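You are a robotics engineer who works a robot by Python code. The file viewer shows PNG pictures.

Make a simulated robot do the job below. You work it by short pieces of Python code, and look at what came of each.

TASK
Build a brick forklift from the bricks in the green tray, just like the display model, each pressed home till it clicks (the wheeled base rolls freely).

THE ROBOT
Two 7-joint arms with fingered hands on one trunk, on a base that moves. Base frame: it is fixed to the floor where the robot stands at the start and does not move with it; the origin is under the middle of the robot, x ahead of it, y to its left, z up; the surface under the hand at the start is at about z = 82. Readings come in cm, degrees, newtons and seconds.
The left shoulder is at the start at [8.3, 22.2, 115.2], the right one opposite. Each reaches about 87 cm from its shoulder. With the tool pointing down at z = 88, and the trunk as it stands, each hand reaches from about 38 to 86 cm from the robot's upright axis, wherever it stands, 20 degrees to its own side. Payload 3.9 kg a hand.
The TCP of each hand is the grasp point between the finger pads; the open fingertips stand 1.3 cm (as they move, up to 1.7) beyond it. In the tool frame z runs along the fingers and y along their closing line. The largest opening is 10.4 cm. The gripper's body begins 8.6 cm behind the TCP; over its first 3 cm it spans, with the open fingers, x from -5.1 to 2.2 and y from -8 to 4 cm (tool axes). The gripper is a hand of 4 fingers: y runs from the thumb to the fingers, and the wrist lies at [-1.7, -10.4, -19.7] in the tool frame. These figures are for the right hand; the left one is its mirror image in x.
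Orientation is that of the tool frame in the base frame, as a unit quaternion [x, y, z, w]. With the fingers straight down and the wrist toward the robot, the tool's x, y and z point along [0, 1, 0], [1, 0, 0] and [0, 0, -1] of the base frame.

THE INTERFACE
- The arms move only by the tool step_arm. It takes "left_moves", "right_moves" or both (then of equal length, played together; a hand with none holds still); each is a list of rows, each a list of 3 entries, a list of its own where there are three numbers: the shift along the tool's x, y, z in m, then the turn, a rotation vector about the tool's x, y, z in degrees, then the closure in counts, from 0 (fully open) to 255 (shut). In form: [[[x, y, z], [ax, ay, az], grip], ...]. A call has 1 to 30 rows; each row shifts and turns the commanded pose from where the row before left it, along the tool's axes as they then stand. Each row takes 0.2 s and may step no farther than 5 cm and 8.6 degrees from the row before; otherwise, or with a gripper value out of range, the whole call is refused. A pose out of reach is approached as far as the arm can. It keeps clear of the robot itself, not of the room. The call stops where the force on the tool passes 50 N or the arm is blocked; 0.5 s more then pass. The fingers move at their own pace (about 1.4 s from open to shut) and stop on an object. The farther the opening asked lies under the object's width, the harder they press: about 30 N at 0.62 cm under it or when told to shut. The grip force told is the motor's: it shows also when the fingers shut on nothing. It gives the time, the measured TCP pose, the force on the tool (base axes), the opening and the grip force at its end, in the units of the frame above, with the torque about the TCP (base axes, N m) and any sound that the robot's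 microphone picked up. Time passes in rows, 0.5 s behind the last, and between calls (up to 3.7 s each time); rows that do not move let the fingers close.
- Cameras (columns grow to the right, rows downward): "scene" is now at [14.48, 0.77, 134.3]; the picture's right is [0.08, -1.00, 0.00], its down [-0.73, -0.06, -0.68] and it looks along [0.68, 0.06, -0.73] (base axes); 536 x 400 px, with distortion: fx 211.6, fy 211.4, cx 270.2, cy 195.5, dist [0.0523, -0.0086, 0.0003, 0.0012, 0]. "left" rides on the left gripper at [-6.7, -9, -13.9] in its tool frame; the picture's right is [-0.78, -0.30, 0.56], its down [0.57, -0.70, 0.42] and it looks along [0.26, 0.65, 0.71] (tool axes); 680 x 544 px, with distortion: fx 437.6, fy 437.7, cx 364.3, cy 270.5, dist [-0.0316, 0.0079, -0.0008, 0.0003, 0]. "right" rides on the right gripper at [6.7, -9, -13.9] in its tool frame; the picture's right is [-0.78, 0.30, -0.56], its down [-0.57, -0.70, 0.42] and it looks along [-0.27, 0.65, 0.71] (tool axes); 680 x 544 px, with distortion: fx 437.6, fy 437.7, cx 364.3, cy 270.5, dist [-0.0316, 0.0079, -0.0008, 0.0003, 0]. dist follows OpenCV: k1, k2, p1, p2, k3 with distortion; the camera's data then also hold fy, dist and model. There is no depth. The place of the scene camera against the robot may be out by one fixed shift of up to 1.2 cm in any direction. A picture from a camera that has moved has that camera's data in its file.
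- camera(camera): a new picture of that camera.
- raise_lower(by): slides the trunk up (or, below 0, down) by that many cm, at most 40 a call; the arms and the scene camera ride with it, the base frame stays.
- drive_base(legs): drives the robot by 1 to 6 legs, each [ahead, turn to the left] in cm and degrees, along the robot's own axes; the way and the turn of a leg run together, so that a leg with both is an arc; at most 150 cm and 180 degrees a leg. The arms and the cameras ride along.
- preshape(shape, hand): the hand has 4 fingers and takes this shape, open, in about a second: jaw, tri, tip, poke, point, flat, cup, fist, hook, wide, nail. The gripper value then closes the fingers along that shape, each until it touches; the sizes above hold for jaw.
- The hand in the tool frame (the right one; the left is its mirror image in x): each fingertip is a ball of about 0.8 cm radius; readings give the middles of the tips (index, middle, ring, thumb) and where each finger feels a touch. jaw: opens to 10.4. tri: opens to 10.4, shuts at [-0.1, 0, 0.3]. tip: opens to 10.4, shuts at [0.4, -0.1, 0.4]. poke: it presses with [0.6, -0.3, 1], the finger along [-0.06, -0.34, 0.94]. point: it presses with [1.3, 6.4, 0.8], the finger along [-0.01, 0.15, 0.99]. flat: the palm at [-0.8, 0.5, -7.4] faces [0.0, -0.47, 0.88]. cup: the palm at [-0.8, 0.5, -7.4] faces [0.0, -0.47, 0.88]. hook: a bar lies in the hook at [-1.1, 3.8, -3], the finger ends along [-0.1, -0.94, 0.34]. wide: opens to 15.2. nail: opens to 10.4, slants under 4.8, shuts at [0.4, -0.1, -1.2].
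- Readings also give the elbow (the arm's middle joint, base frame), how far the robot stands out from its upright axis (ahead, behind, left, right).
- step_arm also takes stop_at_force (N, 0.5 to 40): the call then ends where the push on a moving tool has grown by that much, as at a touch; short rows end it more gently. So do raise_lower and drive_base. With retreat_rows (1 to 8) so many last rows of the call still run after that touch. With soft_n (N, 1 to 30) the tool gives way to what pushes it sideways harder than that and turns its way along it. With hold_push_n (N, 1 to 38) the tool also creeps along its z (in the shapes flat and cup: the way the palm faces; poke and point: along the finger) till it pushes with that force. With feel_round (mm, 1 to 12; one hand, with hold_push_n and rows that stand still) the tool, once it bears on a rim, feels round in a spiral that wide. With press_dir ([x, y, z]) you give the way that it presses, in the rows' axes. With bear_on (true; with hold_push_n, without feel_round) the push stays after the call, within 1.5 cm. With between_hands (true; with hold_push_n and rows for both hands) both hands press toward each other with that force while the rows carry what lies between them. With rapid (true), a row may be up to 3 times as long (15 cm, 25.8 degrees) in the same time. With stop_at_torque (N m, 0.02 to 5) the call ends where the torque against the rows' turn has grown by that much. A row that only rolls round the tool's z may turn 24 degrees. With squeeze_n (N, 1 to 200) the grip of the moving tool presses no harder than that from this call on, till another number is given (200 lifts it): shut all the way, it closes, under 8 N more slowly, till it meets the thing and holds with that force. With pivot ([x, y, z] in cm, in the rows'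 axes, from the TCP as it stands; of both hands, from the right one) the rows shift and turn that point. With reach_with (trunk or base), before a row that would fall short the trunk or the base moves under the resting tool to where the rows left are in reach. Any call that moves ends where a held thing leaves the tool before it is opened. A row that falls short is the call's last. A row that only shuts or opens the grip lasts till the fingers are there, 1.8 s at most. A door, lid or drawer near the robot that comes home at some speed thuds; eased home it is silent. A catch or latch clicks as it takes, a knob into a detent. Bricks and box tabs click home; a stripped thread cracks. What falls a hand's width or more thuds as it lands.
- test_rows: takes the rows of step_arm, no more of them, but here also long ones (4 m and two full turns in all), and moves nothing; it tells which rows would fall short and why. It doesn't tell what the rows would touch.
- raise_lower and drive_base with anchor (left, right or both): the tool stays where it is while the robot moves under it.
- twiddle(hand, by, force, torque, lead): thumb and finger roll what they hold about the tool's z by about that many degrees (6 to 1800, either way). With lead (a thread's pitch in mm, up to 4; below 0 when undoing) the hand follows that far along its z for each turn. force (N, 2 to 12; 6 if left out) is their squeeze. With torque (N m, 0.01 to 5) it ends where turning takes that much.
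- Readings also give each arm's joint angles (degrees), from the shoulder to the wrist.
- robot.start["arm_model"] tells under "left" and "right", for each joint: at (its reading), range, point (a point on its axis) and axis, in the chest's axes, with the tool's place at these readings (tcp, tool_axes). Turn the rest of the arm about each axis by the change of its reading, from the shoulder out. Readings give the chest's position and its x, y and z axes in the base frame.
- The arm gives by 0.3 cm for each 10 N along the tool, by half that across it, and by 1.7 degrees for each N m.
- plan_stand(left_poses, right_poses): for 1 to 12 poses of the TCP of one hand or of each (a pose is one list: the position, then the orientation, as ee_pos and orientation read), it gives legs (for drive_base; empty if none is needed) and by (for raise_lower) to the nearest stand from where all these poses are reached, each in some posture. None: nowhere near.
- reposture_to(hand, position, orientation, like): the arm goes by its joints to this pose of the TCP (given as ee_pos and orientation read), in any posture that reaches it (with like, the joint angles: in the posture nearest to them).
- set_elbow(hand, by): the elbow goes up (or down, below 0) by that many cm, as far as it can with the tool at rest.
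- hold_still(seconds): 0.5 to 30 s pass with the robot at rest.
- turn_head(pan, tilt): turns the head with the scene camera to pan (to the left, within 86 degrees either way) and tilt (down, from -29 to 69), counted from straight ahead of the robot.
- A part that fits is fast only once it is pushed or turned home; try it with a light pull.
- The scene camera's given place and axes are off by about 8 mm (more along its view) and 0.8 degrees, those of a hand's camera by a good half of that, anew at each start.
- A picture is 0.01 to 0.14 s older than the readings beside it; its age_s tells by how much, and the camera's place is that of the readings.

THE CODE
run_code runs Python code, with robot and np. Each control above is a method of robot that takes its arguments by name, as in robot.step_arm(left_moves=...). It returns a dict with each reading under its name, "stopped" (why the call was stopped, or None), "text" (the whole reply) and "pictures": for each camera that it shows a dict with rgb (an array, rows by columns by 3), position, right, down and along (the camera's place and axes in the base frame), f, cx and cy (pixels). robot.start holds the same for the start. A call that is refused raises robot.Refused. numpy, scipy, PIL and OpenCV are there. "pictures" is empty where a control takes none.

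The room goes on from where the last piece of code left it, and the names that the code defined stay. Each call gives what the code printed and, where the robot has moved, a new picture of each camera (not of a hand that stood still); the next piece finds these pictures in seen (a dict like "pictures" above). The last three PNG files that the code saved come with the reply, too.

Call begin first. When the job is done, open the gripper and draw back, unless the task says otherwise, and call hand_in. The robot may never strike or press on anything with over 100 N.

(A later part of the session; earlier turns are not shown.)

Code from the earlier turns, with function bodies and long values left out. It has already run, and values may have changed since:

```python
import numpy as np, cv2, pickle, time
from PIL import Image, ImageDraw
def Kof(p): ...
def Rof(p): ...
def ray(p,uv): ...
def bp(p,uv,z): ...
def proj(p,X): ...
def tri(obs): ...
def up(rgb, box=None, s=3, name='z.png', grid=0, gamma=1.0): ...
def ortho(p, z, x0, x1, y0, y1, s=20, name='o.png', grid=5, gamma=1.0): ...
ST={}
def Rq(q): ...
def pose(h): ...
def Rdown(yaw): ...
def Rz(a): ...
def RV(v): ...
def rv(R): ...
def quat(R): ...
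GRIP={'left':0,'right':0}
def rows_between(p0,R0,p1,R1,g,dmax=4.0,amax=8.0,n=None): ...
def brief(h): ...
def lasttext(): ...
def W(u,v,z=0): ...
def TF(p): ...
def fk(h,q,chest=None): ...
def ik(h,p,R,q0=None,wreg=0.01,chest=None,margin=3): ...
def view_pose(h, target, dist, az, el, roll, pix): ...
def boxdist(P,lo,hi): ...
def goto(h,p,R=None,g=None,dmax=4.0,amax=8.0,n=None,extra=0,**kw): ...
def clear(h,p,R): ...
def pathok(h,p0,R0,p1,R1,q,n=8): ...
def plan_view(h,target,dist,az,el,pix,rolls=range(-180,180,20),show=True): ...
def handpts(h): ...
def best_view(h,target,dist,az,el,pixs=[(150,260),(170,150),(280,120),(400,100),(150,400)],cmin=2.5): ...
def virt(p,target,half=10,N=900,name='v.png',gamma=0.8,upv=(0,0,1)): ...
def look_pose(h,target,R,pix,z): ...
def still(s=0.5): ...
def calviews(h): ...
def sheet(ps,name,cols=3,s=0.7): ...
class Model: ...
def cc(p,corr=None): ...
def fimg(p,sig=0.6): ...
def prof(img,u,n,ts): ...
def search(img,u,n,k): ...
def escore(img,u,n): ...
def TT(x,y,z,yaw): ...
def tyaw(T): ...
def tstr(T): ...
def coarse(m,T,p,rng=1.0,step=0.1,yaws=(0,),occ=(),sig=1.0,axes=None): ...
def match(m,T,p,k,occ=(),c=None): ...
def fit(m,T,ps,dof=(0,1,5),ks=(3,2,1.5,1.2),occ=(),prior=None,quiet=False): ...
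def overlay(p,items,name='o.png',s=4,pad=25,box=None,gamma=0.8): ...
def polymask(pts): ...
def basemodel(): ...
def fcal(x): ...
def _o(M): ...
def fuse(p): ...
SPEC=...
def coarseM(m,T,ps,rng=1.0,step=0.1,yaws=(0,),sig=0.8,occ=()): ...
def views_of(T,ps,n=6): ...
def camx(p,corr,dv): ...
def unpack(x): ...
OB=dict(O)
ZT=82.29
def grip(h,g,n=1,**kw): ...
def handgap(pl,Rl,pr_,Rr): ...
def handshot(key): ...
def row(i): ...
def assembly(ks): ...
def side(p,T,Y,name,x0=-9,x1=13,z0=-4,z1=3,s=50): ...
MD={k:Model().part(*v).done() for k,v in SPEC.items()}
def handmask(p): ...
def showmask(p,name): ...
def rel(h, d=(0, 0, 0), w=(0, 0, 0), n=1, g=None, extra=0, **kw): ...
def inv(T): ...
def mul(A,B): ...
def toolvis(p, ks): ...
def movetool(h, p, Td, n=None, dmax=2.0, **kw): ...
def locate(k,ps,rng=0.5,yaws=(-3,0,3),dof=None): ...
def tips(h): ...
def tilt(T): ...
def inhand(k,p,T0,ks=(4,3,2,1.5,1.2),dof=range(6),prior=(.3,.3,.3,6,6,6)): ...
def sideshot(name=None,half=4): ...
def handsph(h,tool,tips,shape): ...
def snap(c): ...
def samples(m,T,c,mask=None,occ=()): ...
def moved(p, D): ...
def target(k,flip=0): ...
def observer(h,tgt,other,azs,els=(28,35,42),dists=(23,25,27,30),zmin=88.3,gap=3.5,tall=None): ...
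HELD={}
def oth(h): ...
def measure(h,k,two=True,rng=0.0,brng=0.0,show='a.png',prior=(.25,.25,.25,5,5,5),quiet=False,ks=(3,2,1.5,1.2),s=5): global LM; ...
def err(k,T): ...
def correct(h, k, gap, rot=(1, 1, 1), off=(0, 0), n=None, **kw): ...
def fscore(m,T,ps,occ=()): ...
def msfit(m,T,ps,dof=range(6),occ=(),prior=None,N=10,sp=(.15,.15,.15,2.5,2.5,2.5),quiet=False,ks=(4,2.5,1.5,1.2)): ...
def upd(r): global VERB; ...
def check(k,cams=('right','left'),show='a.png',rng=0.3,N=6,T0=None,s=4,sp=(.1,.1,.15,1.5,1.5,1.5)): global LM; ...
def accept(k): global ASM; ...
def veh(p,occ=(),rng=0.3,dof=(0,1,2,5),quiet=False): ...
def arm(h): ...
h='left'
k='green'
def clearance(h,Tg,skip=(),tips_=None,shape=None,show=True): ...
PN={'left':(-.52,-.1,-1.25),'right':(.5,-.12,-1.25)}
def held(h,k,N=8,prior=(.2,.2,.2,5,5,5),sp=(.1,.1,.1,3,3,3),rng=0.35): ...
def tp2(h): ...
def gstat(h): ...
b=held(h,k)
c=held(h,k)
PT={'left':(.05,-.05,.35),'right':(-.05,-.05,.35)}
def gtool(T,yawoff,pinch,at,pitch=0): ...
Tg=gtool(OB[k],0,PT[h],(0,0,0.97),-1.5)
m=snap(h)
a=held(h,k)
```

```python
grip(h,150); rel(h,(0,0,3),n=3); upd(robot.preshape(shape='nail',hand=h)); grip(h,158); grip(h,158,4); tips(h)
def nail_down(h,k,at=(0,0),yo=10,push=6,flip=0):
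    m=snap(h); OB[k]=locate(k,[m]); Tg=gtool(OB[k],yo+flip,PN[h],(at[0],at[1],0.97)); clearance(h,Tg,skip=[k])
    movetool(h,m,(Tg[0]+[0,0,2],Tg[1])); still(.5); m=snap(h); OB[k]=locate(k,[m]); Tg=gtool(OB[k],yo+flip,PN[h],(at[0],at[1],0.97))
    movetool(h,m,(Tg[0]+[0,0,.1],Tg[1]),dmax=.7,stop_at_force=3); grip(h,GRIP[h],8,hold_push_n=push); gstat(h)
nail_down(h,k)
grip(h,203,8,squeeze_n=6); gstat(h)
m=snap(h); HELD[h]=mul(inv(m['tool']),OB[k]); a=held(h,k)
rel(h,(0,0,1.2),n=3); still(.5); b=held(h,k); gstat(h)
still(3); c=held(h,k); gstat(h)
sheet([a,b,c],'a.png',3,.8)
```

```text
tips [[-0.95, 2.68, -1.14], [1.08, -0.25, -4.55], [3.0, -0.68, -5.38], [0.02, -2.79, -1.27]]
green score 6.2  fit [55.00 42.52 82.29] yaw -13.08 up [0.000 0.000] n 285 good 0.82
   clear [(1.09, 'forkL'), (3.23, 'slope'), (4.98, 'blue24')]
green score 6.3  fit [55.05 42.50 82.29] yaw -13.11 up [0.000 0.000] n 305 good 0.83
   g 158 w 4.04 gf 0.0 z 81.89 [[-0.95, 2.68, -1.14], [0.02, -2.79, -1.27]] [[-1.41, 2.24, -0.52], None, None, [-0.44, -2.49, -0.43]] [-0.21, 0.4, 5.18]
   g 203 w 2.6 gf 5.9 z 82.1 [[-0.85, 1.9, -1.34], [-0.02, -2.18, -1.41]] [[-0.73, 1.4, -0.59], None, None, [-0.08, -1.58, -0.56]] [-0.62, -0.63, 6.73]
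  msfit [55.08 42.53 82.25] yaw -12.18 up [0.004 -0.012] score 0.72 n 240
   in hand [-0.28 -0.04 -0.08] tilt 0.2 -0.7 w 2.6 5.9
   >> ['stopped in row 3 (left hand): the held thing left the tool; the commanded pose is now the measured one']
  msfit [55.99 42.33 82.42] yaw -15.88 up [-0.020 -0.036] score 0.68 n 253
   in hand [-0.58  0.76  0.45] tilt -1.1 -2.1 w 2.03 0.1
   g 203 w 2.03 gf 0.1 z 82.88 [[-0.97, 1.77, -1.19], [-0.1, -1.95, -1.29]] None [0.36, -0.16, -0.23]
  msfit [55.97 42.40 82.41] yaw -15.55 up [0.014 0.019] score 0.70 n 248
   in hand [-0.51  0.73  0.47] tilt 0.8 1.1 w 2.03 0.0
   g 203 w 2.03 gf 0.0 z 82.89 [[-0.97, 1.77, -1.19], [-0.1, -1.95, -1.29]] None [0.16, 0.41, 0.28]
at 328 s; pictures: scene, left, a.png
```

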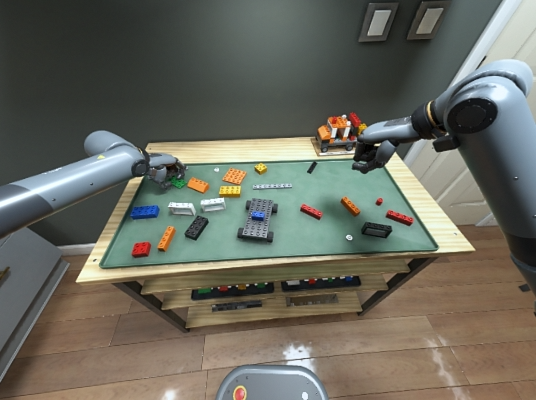

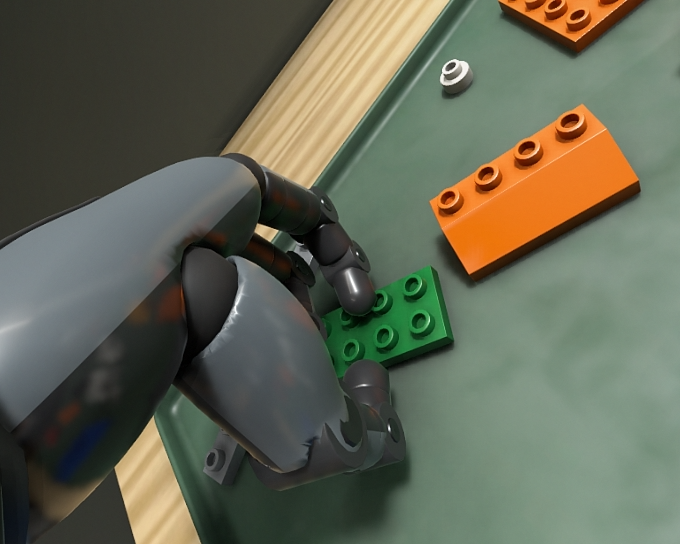

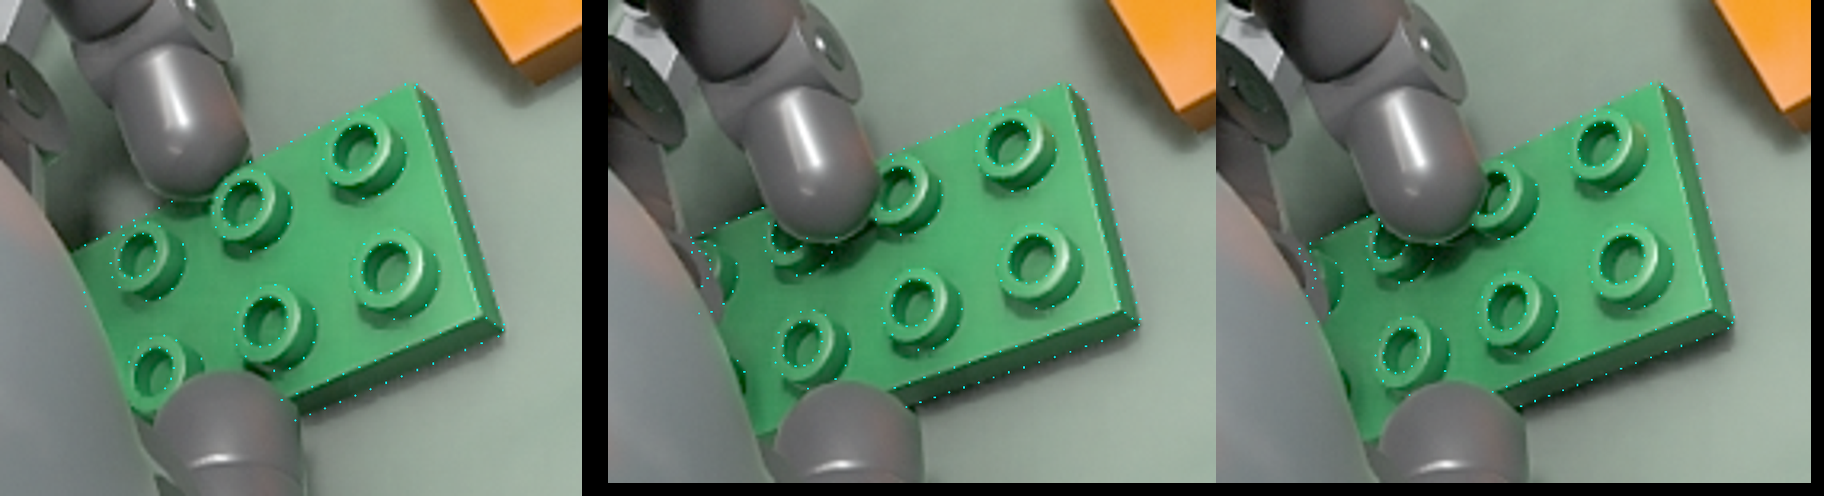

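```python
grip(h,158); rel(h,(0,0,4),n=3); still(.5); m=snap(h); OB[k]=(np.array([55.97,42.4,ZT]),Rz(-15.5)); OB[k]=locate(k,[m])
rel(h,(0,0,8),n=3); upd(robot.preshape(shape='fist',hand=h)); GRIP[h]=0
h='right'; k='forkC'
Tg=gtool(OB[k],-14,PN[h],(0,0,0.97))
goto(h,Tg[0]+W(0,-6,12),Tg[1]); upd(robot.preshape(shape='nail',hand=h)); grip(h,192,squeeze_n=5); grip(h,192,4); tips(h); clearance(h,Tg,skip=[k])
goto(h,Tg[0]+[0,0,5],Tg[1]); arm(h)
ob=observer('left',OB[k][0]+[0,0,.5],Tg,azs=(-88,),els=(22,26,30),zmin=85.8,gap=3)
if ob: clearance('left',ob)
```

```text
green score 6.3  fit [56.35 42.36 82.29] yaw -12.42 up [0.000 0.000] n 335 good 0.92
   tips [[0.85, 2.03, -1.16], [-1.13, -0.31, -4.65], [-3.0, -0.66, -5.44], [0.09, -2.15, -1.31]]
   clear [(2.5, 'yellow22'), (2.94, 'base'), (7.47, 'rim')]
    right [48.5, 15.3, -47.4, 86.1, 13.1, -88.8, 65.4] elbow [ 30.27 -35.1   97.29]
observer (25, 26, -88, (540, 170), 60) [73.25 -2.97 88.89] [ 53.  32. -26.  57. 105. -66. -95.]
   clear [(5.62, 'yellow22'), (6.33, 'roof'), (8.06, 'forkC')]
at 346 s; pictures: scene, right, left
```

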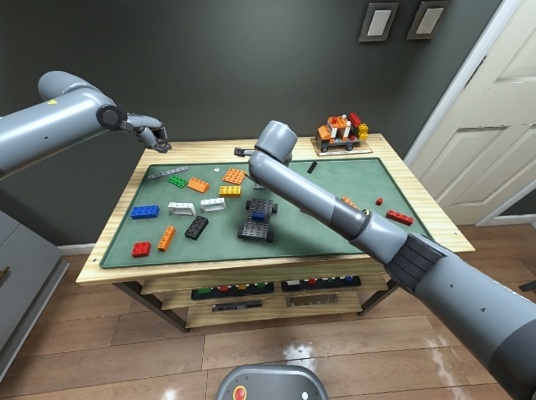

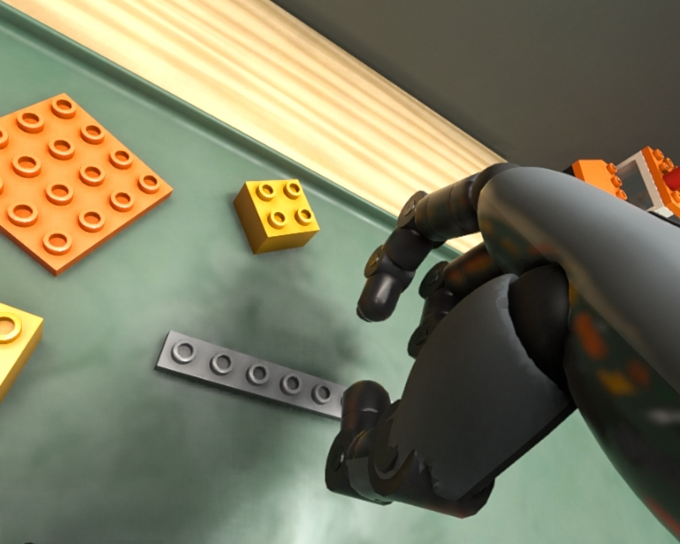

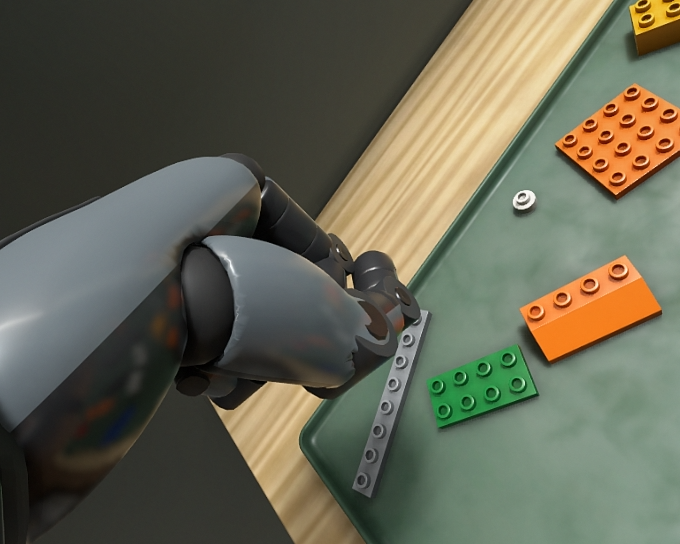

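```python
goto('left',ob[0]+W(0,6,6),ob[1]); goto('left',*ob,dmax=2,stop_at_force=5); still(.5)
def sideview(h,tgt,half=3,N=600,marks=True,gamma=.5):
    m=snap(oth(h)); t,R=pose(h); q=virt(cc(m),tgt,half,N,None,gamma); im=Image.fromarray(q['rgb']); d=ImageDraw.Draw(im)
    if marks:
        for a in ST[h+'_fingertips']:
            u=proj(q,t+R@a); d.ellipse([u[0]-3,u[1]-3,u[0]+3,u[1]+3],fill=(255,255,0))
        for a in ST[h+'_touch'] or []:
            if a is not None: u=proj(q,t+R@a); d.ellipse([u[0]-3,u[1]-3,u[0]+3,u[1]+3],fill=(255,0,0))
    return np.asarray(im)
nail_down(h,k,yo=-14,push=3); tg=OB[k][0]+[0,0,.8]
ims=[sideview(h,tg)]
for g in (222,232,242):
    grip(h,g,6,squeeze_n=4); gstat(h); ims.append(sideview(h,tg))
sheet(ims,'a.png',2,1.2)
```

```text
forkC score 6.0  fit [64.20 11.69 82.28] yaw 22.27 up [0.000 0.000] n 286 good 0.79
   clear [(2.49, 'yellow22'), (2.9, 'base'), (7.5, 'rim')]
forkC score 5.8  fit [64.19 11.59 82.28] yaw 22.27 up [0.000 0.000] n 300 good 0.76
   g 192 w 2.65 gf 0.0 z 81.88 [[0.85, 2.03, -1.16], [0.09, -2.15, -1.31]] None [-0.04, -0.19, 2.43]
   g 222 w 1.3 gf 1.9 z 81.83 [[0.79, 1.1, -1.35], [0.05, -1.62, -1.46]] None [0.1, 0.21, 2.42]
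   g 232 w 1.03 gf 4.1 z 82.08 [[0.81, 1.11, -1.19], [0.0, -1.4, -1.4]] None [0.24, 0.62, 3.62]
   g 242 w 1.03 gf 4.2 z 82.09 [[0.81, 1.11, -1.19], [0.0, -1.4, -1.4]] None [0.87, 1.89, 4.83]
at 361 s; pictures: scene, right, left, a.png
```

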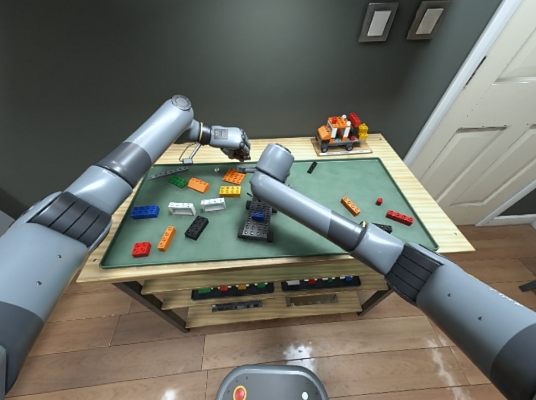

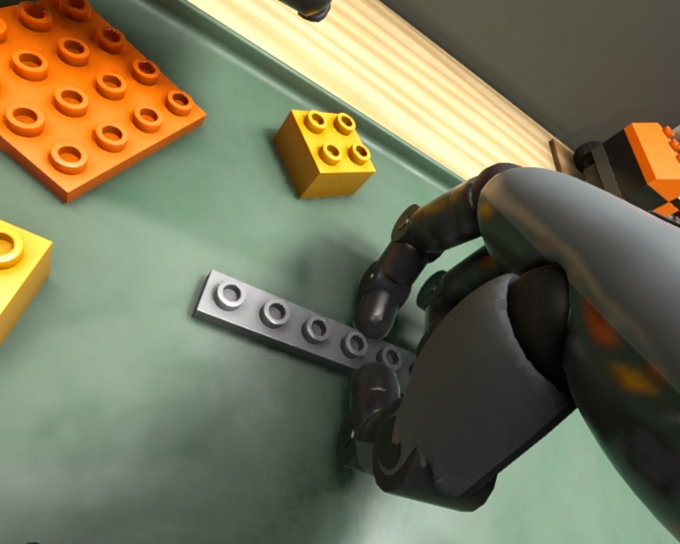

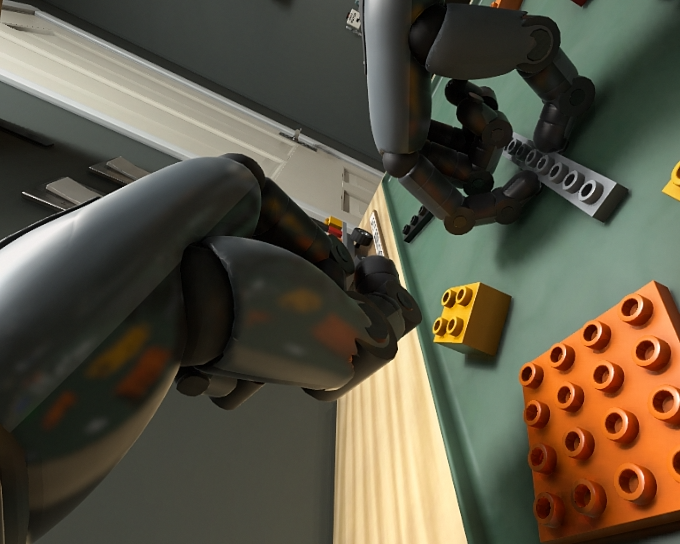

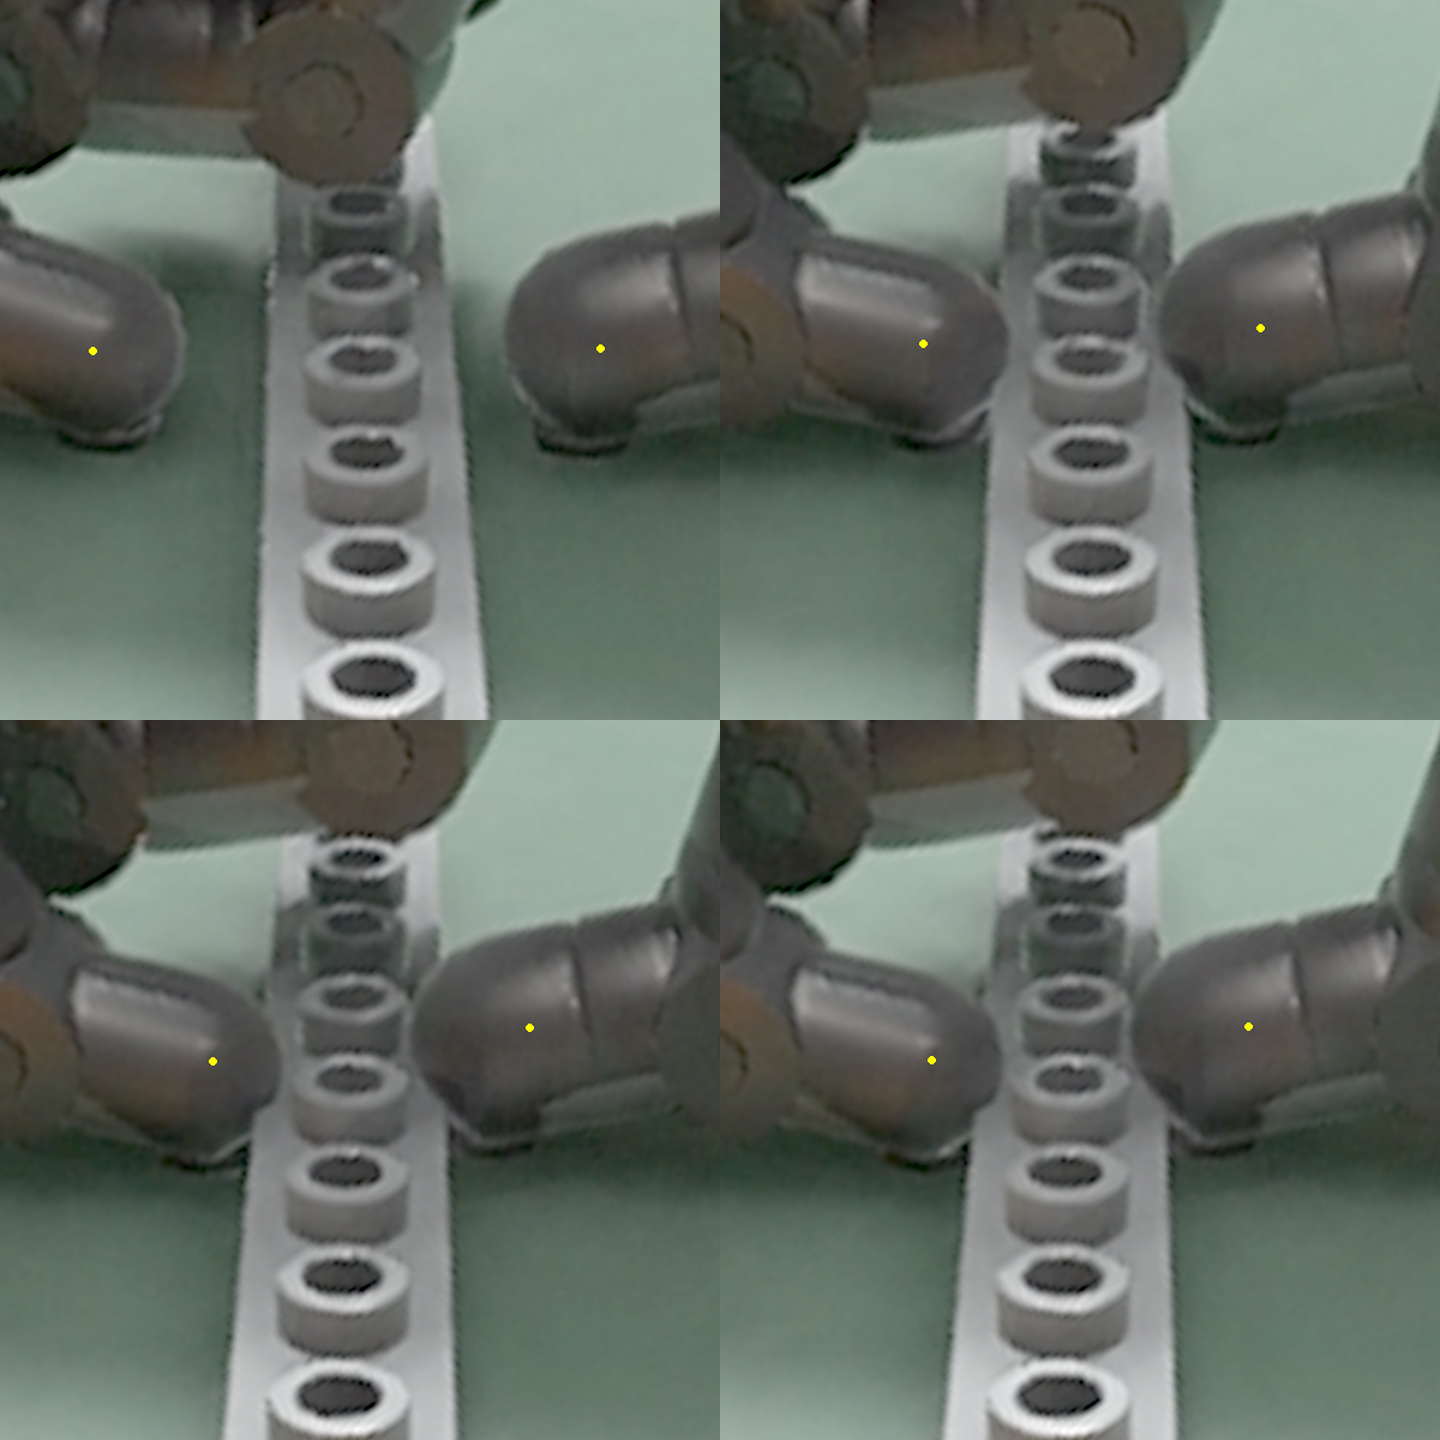

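```python
grip(h,232,3); gstat(h)
ims=[]
for i in range(4):
    rel(h,(0,0,.3),extra=2); gstat(h); ims.append(sideview(h,tg+[0,0,.3]))
sheet(ims,'a.png',2,1.2)
```

```text
g 232 w 1.17 gf 4.1 z 82.13 [[0.75, 1.22, -1.21], [0.01, -1.38, -1.3]] None [0.32, 0.71, 2.79]
   g 232 w 1.07 gf 3.9 z 82.27 [[0.75, 1.22, -1.21], [-0.05, -1.33, -1.41]] [[0.4, 0.8, -0.66], None, None, [0.19, -0.78, -0.58]] [0.6, 1.42, 3.17]
   >> ['stopped in row 3 (right hand): the held thing left the tool; the commanded pose is now the measured one']
   g 232 w 0.89 gf 0.1 z 82.42 [[0.75, 1.22, -1.21], [0.08, -1.32, -1.36]] None [-0.17, 0.24, 0.49]
   g 232 w 0.89 gf 0.0 z 82.73 [[0.75, 1.22, -1.21], [0.08, -1.32, -1.36]] None [-0.14, 0.02, 0.03]
   g 232 w 0.89 gf 0.0 z 82.83 [[0.75, 1.22, -1.21], [0.08, -1.32, -1.36]] None [0.04, 0.26, -0.27]
at 367 s; pictures: scene, right, left, a.png
```

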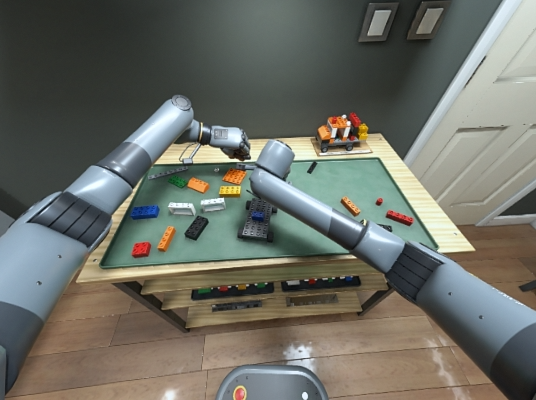

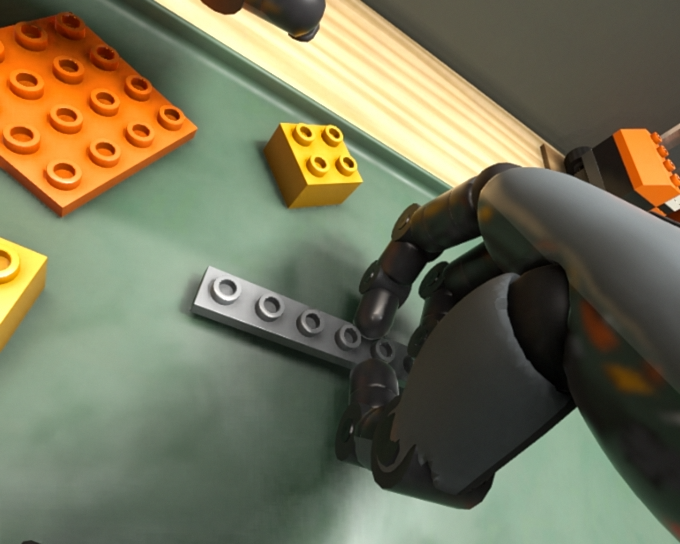

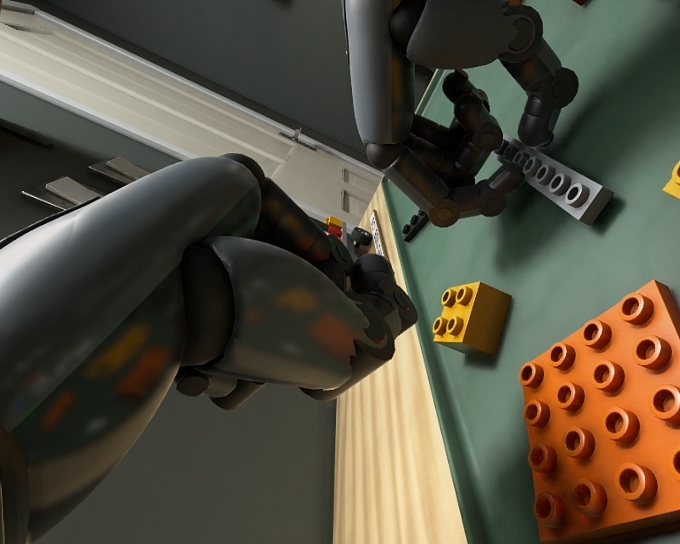

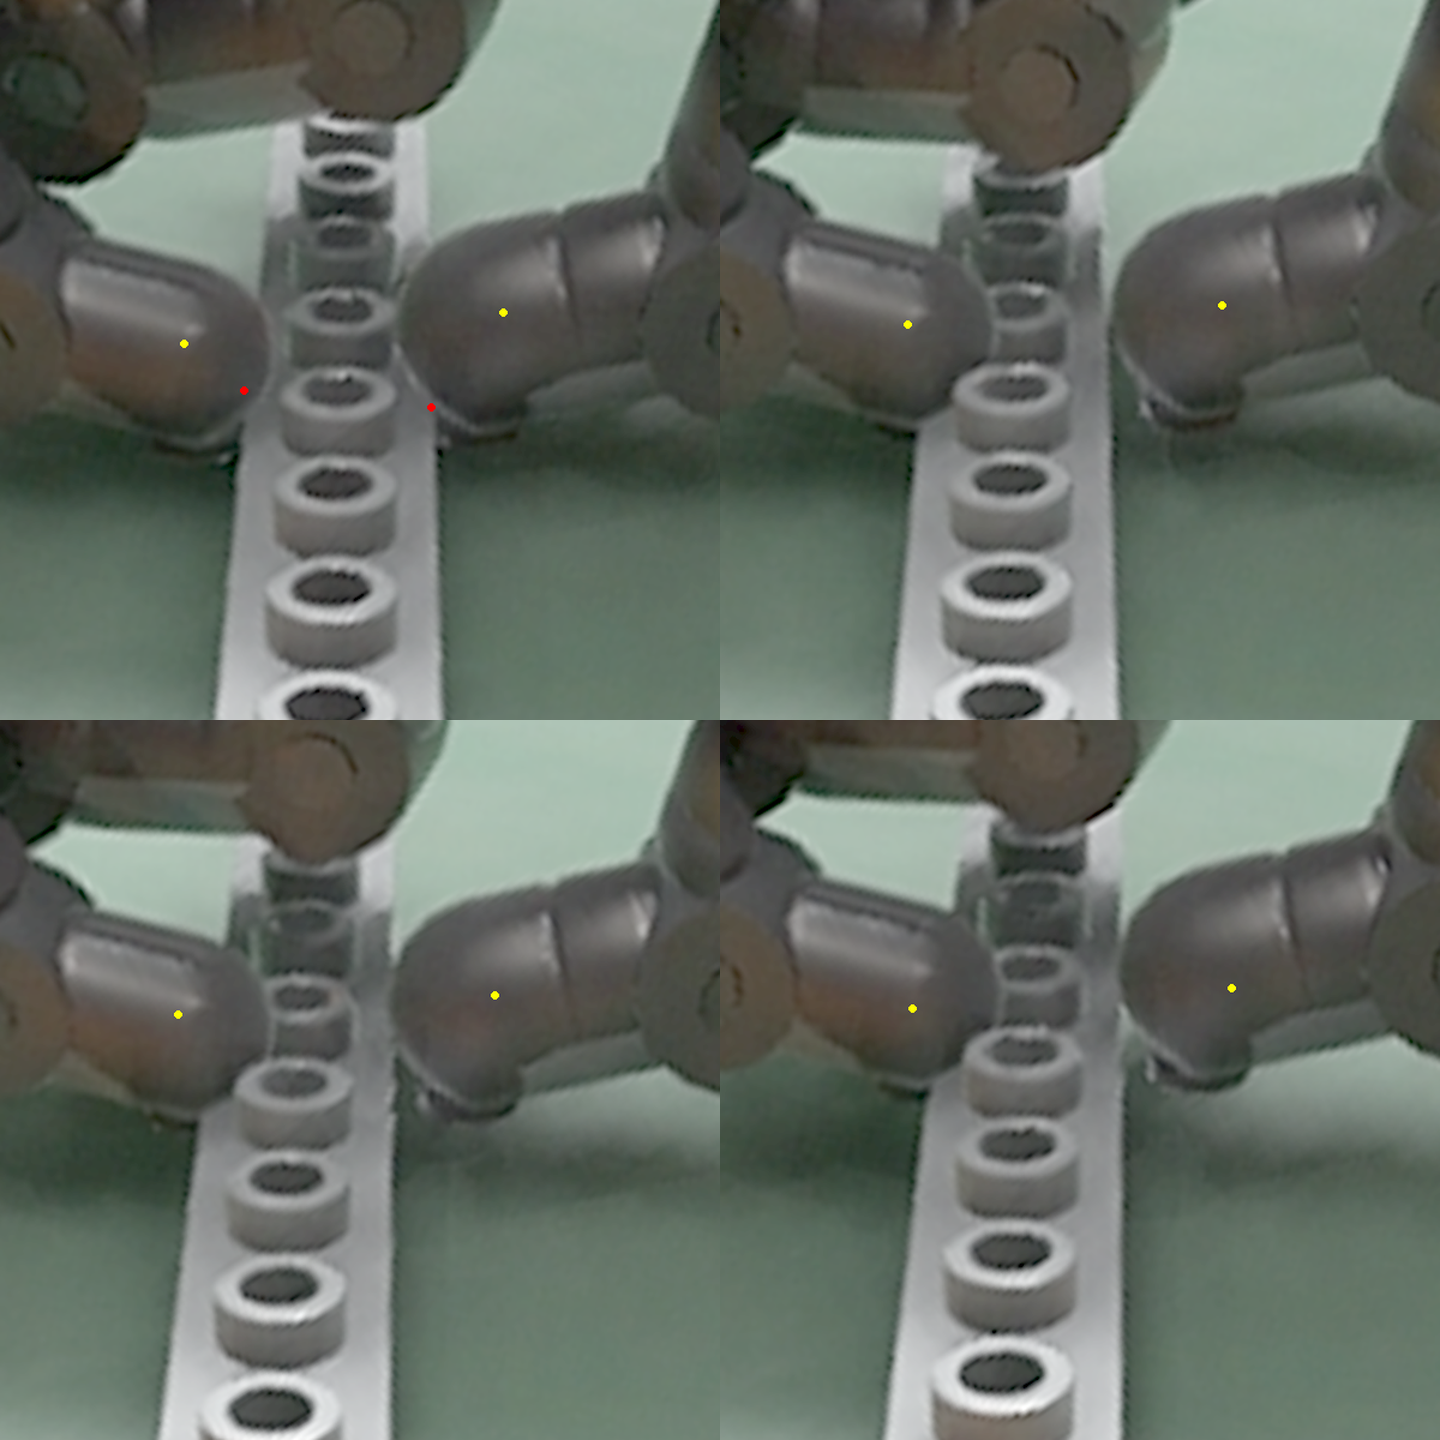

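```python
grip(h,195); rel(h,(0,0,1.5),n=2); still(.5); m=snap(h); OB[k]=locate(k,[m],rng=.8)
Tg=gtool(OB[k],-14,PN[h],(0,0,0.97),-2.0); print((Tg[1]@np.array(ST[h+'_fingertips']).T).T[[0,3],2])
movetool(h,m,(Tg[0]+[0,0,.1],Tg[1]),dmax=.7,stop_at_force=3); grip(h,195,6,hold_push_n=2); gstat(h)
tg=OB[k][0]+[0,0,.8]; ims=[]
def hts(h,k=None):
    t,R=pose(h); print('      tip heights',(np.array(ST[h+'_fingertips'])@R.T+t)[[0,3],2]-ZT)
hts(h)
grip(h,224,6,squeeze_n=3); gstat(h); hts(h); ims.append(sideview(h,tg))
grip(h,224,12,hold_push_n=10); gstat(h); hts(h); ims.append(sideview(h,tg))
rel(h,(0,0,.8),n=4,extra=2); gstat(h); hts(h); ims.append(sideview(h,tg))
rel(h,(0,0,.6),n=3,extra=2); gstat(h); hts(h); ims.append(sideview(h,tg))
sheet(ims,'a.png',2,1.2)
```

```text
forkC score 3.2  fit [64.97 11.57 82.28] yaw 21.73 up [0.000 0.000] n 310 good 0.22
[1.36 1.17]
   g 195 w 2.44 gf 0.1 z 82.32 [[0.87, 1.89, -1.29], [0.04, -2.09, -1.24]] None [1.37, 0.16, 2.99]
      tip heights [1.39 1.2 ]
   g 224 w 1.27 gf 0.1 z 82.33 [[0.9, 1.37, -1.22], [0.1, -1.5, -1.38]] None [0.62, -0.04, 1.32]
      tip heights [1.31 1.37]
   g 224 w 1.42 gf 0.0 z 82.11 [[0.82, 1.29, -1.46], [0.1, -1.5, -1.38]] [[0.76, 1.01, -0.73], None, None, None] [2.72, 0.09, 8.44]
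      tip heights [1.34 1.14]
   g 224 w 1.29 gf 0.1 z 82.35 [[0.82, 1.26, -1.2], [0.1, -1.5, -1.38]] None [0.88, 0.19, 1.9]
      tip heights [1.31 1.39]
   g 224 w 1.27 gf 0.0 z 82.9 [[0.82, 1.26, -1.2], [0.1, -1.5, -1.38]] None [-0.31, -0.34, 0.07]
      tip heights [1.85 1.94]
at 379 s; pictures: scene, right, a.png
```

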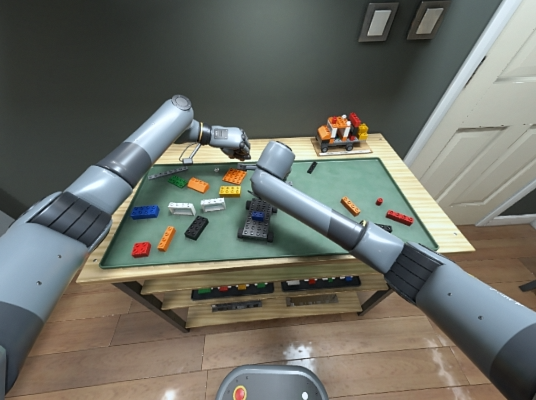

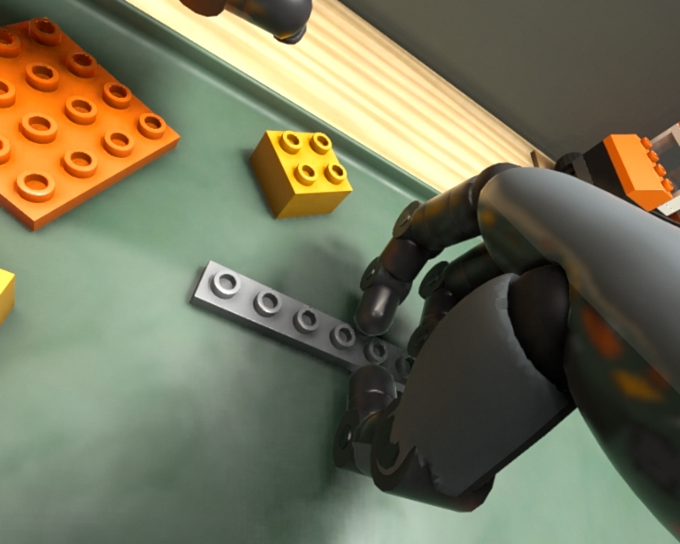

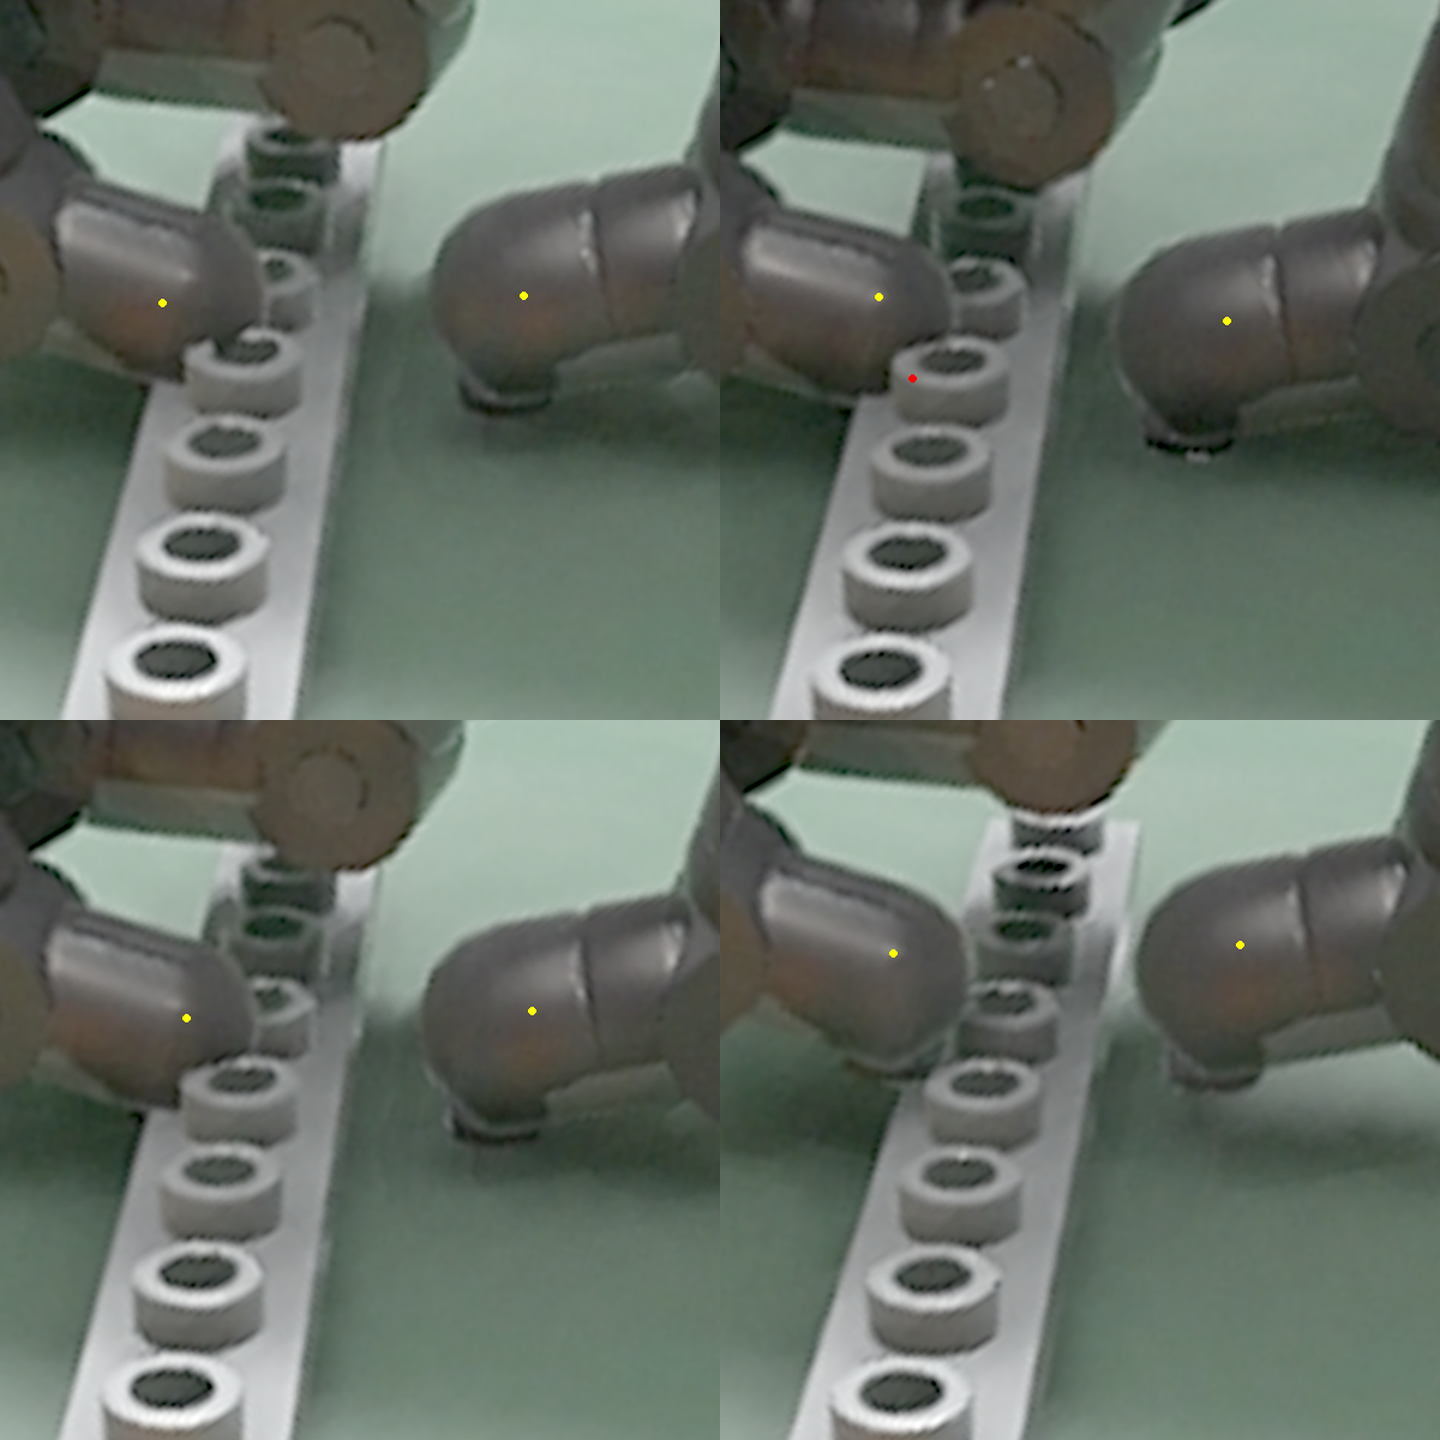

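```python
def locate(k,ps,rng=0.5,yaws=(-3,0,3),dof=None):
    rnd=SPEC.get(k,('b',))[0]=='round'; best=None
    for rg,st,yw in ((rng,.06,yaws),(1.5,.1,np.arange(-12,13,2)),(3,.12,np.arange(-30,31,3))):
        T,s=coarseM(MD[k],OB[k],ps,rg,st,yaws=(0,) if rnd else yw)
        T=fit(MD[k],T,ps,dof=dof or ((0,1) if rnd else (0,1,5)),ks=(2.5,1.5,1.2),quiet=True)
        T=fit(MD[k],T,ps,dof=(0,1,2) if rnd else (0,1,2,5),ks=(2,1.2),quiet=True,prior=[.3,.3,.05,3][:3 if rnd else 4]); s,n=fscore(MD[k],T,ps)
        if best is None or s>best[0]: best=(s,T,n)
        if best[0]>0.52: break
    print('  ',k,tstr(best[1]),'score %.2f n %d'%(best[0],best[2]))
    if best[0]<0.4: overlay(ps[0],[(MD[k],best[1])],'fail.png',pad=80); raise RuntimeError('not found')
    return (np.r_[best[1][0][:2],ZT],best[1][1])
rel(h,(0,0,1.5),n=2); grip(h,195); still(.5); m=snap(h); OB[k]=locate(k,[m])
Tg=gtool(OB[k],-14,PN[h],(0,0,0.97),-2.0); clearance(h,Tg,skip=[k])
movetool(h,m,(Tg[0]+[0,0,1.5],Tg[1])); still(.5); m=snap(h); OB[k]=locate(k,[m]); Tg=gtool(OB[k],-14,PN[h],(0,0,0.97),-2.0)
movetool(h,m,(Tg[0]+[0,0,.1],Tg[1]),dmax=.7,stop_at_force=3); grip(h,195,6,hold_push_n=2); gstat(h)
tg=OB[k][0]+[0,0,.8]; ims=[]
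hts(h)
grip(h,224,6,squeeze_n=3); gstat(h); hts(h); ims.append(sideview(h,tg))
grip(h,224,12,hold_push_n=10); gstat(h); hts(h); ims.append(sideview(h,tg))
rel(h,(0,0,.8),n=4,extra=2); gstat(h); hts(h); ims.append(sideview(h,tg))
rel(h,(0,0,.6),n=3,extra=2); gstat(h); hts(h); ims.append(sideview(h,tg))
sheet(ims,'a.png',2,1.2)
```

```text
forkC [65.70 11.76 82.40] yaw 18.12 up [0.000 0.000] score 0.66 n 307
   clear [(2.37, 'yellow22'), (4.31, 'base'), (6.7, 'rim')]
   forkC [65.57 11.77 82.32] yaw 18.05 up [0.000 0.000] score 0.67 n 288
   g 195 w 2.47 gf 0.0 z 81.93 [[0.85, 1.87, -1.19], [0.1, -2.07, -1.34]] None [-0.49, -0.3, 1.37]
      tip heights [0.89 0.91]
   g 224 w 1.29 gf 2.4 z 81.89 [[0.72, 1.2, -1.34], [-0.05, -1.52, -1.43]] None [-0.49, 0.12, 1.68]
      tip heights [0.98 0.98]
   g 224 w 1.34 gf 2.6 z 81.78 [[0.82, 1.15, -1.33], [-0.02, -1.5, -1.56]] None [-0.75, -0.53, 8.64]
      tip heights [0.87 0.99]
   >> ['stopped in row 5 (right hand): the held thing left the tool; the commanded pose is now the measured one']
   g 224 w 1.31 gf 0.1 z 81.97 [[0.8, 1.31, -1.25], [-0.03, -1.48, -1.32]] None None
      tip heights [0.98 0.94]
   g 224 w 1.32 gf 0.0 z 82.41 [[0.8, 1.31, -1.25], [-0.03, -1.48, -1.32]] None [0.13, -0.02, 0.01]
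      tip heights [1.42 1.38]
at 392 s; pictures: scene, right, a.png
```

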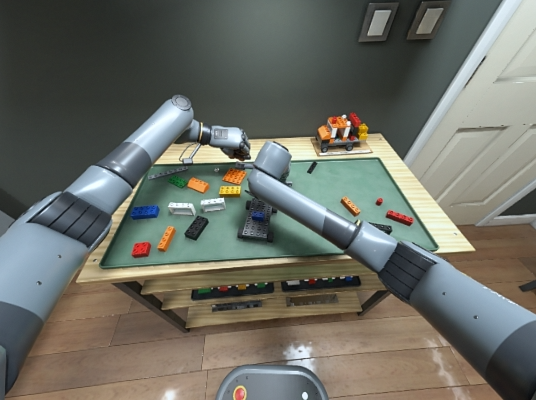

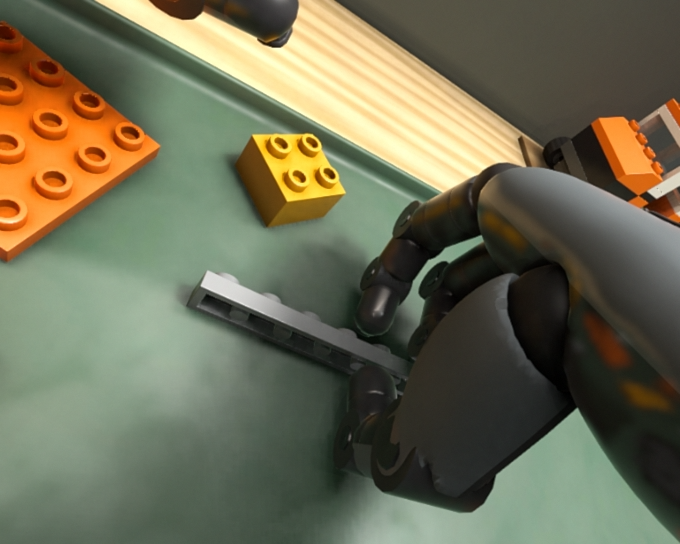

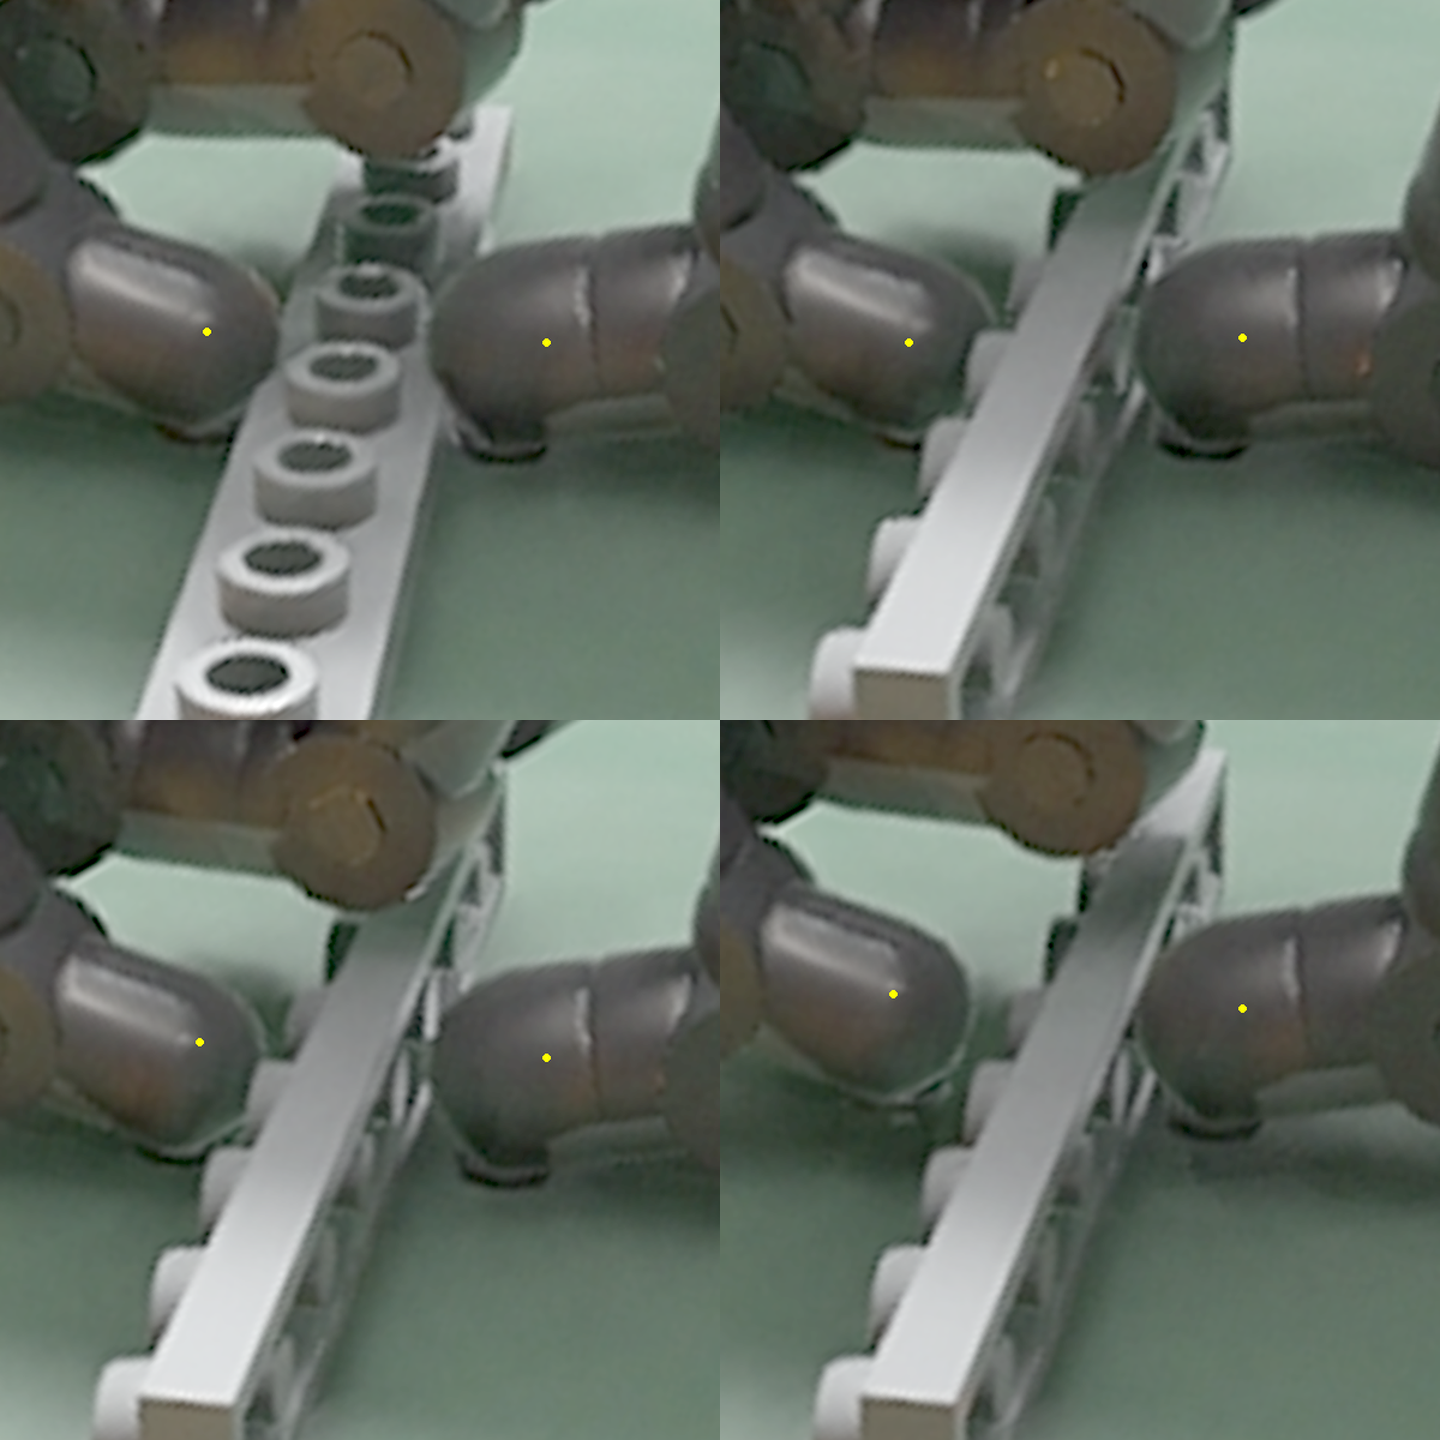

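```python
t,R=pose(h); nd=np.array([np.cos(np.radians(18)),np.sin(np.radians(18)),0])
grip(h,160); grip(h,160,2); gstat(h)
rel(h,(0,0,.45)); hts(h)
ims=[]
for i in range(4):
    rel(h,-nd*(1.0 if i==0 else .4),n=3); ims.append(sideview(h,tg,half=4)); 
sheet(ims,'a.png',2,1)
```

```text
g 160 w 3.88 gf 0.0 z 82.41 [[0.99, 2.58, -1.16], [0.01, -2.78, -1.29]] None [0.26, -0.08, 0.21]
      tip heights [1.91 1.82]
at 397 s; pictures: scene, right, left, a.png
```

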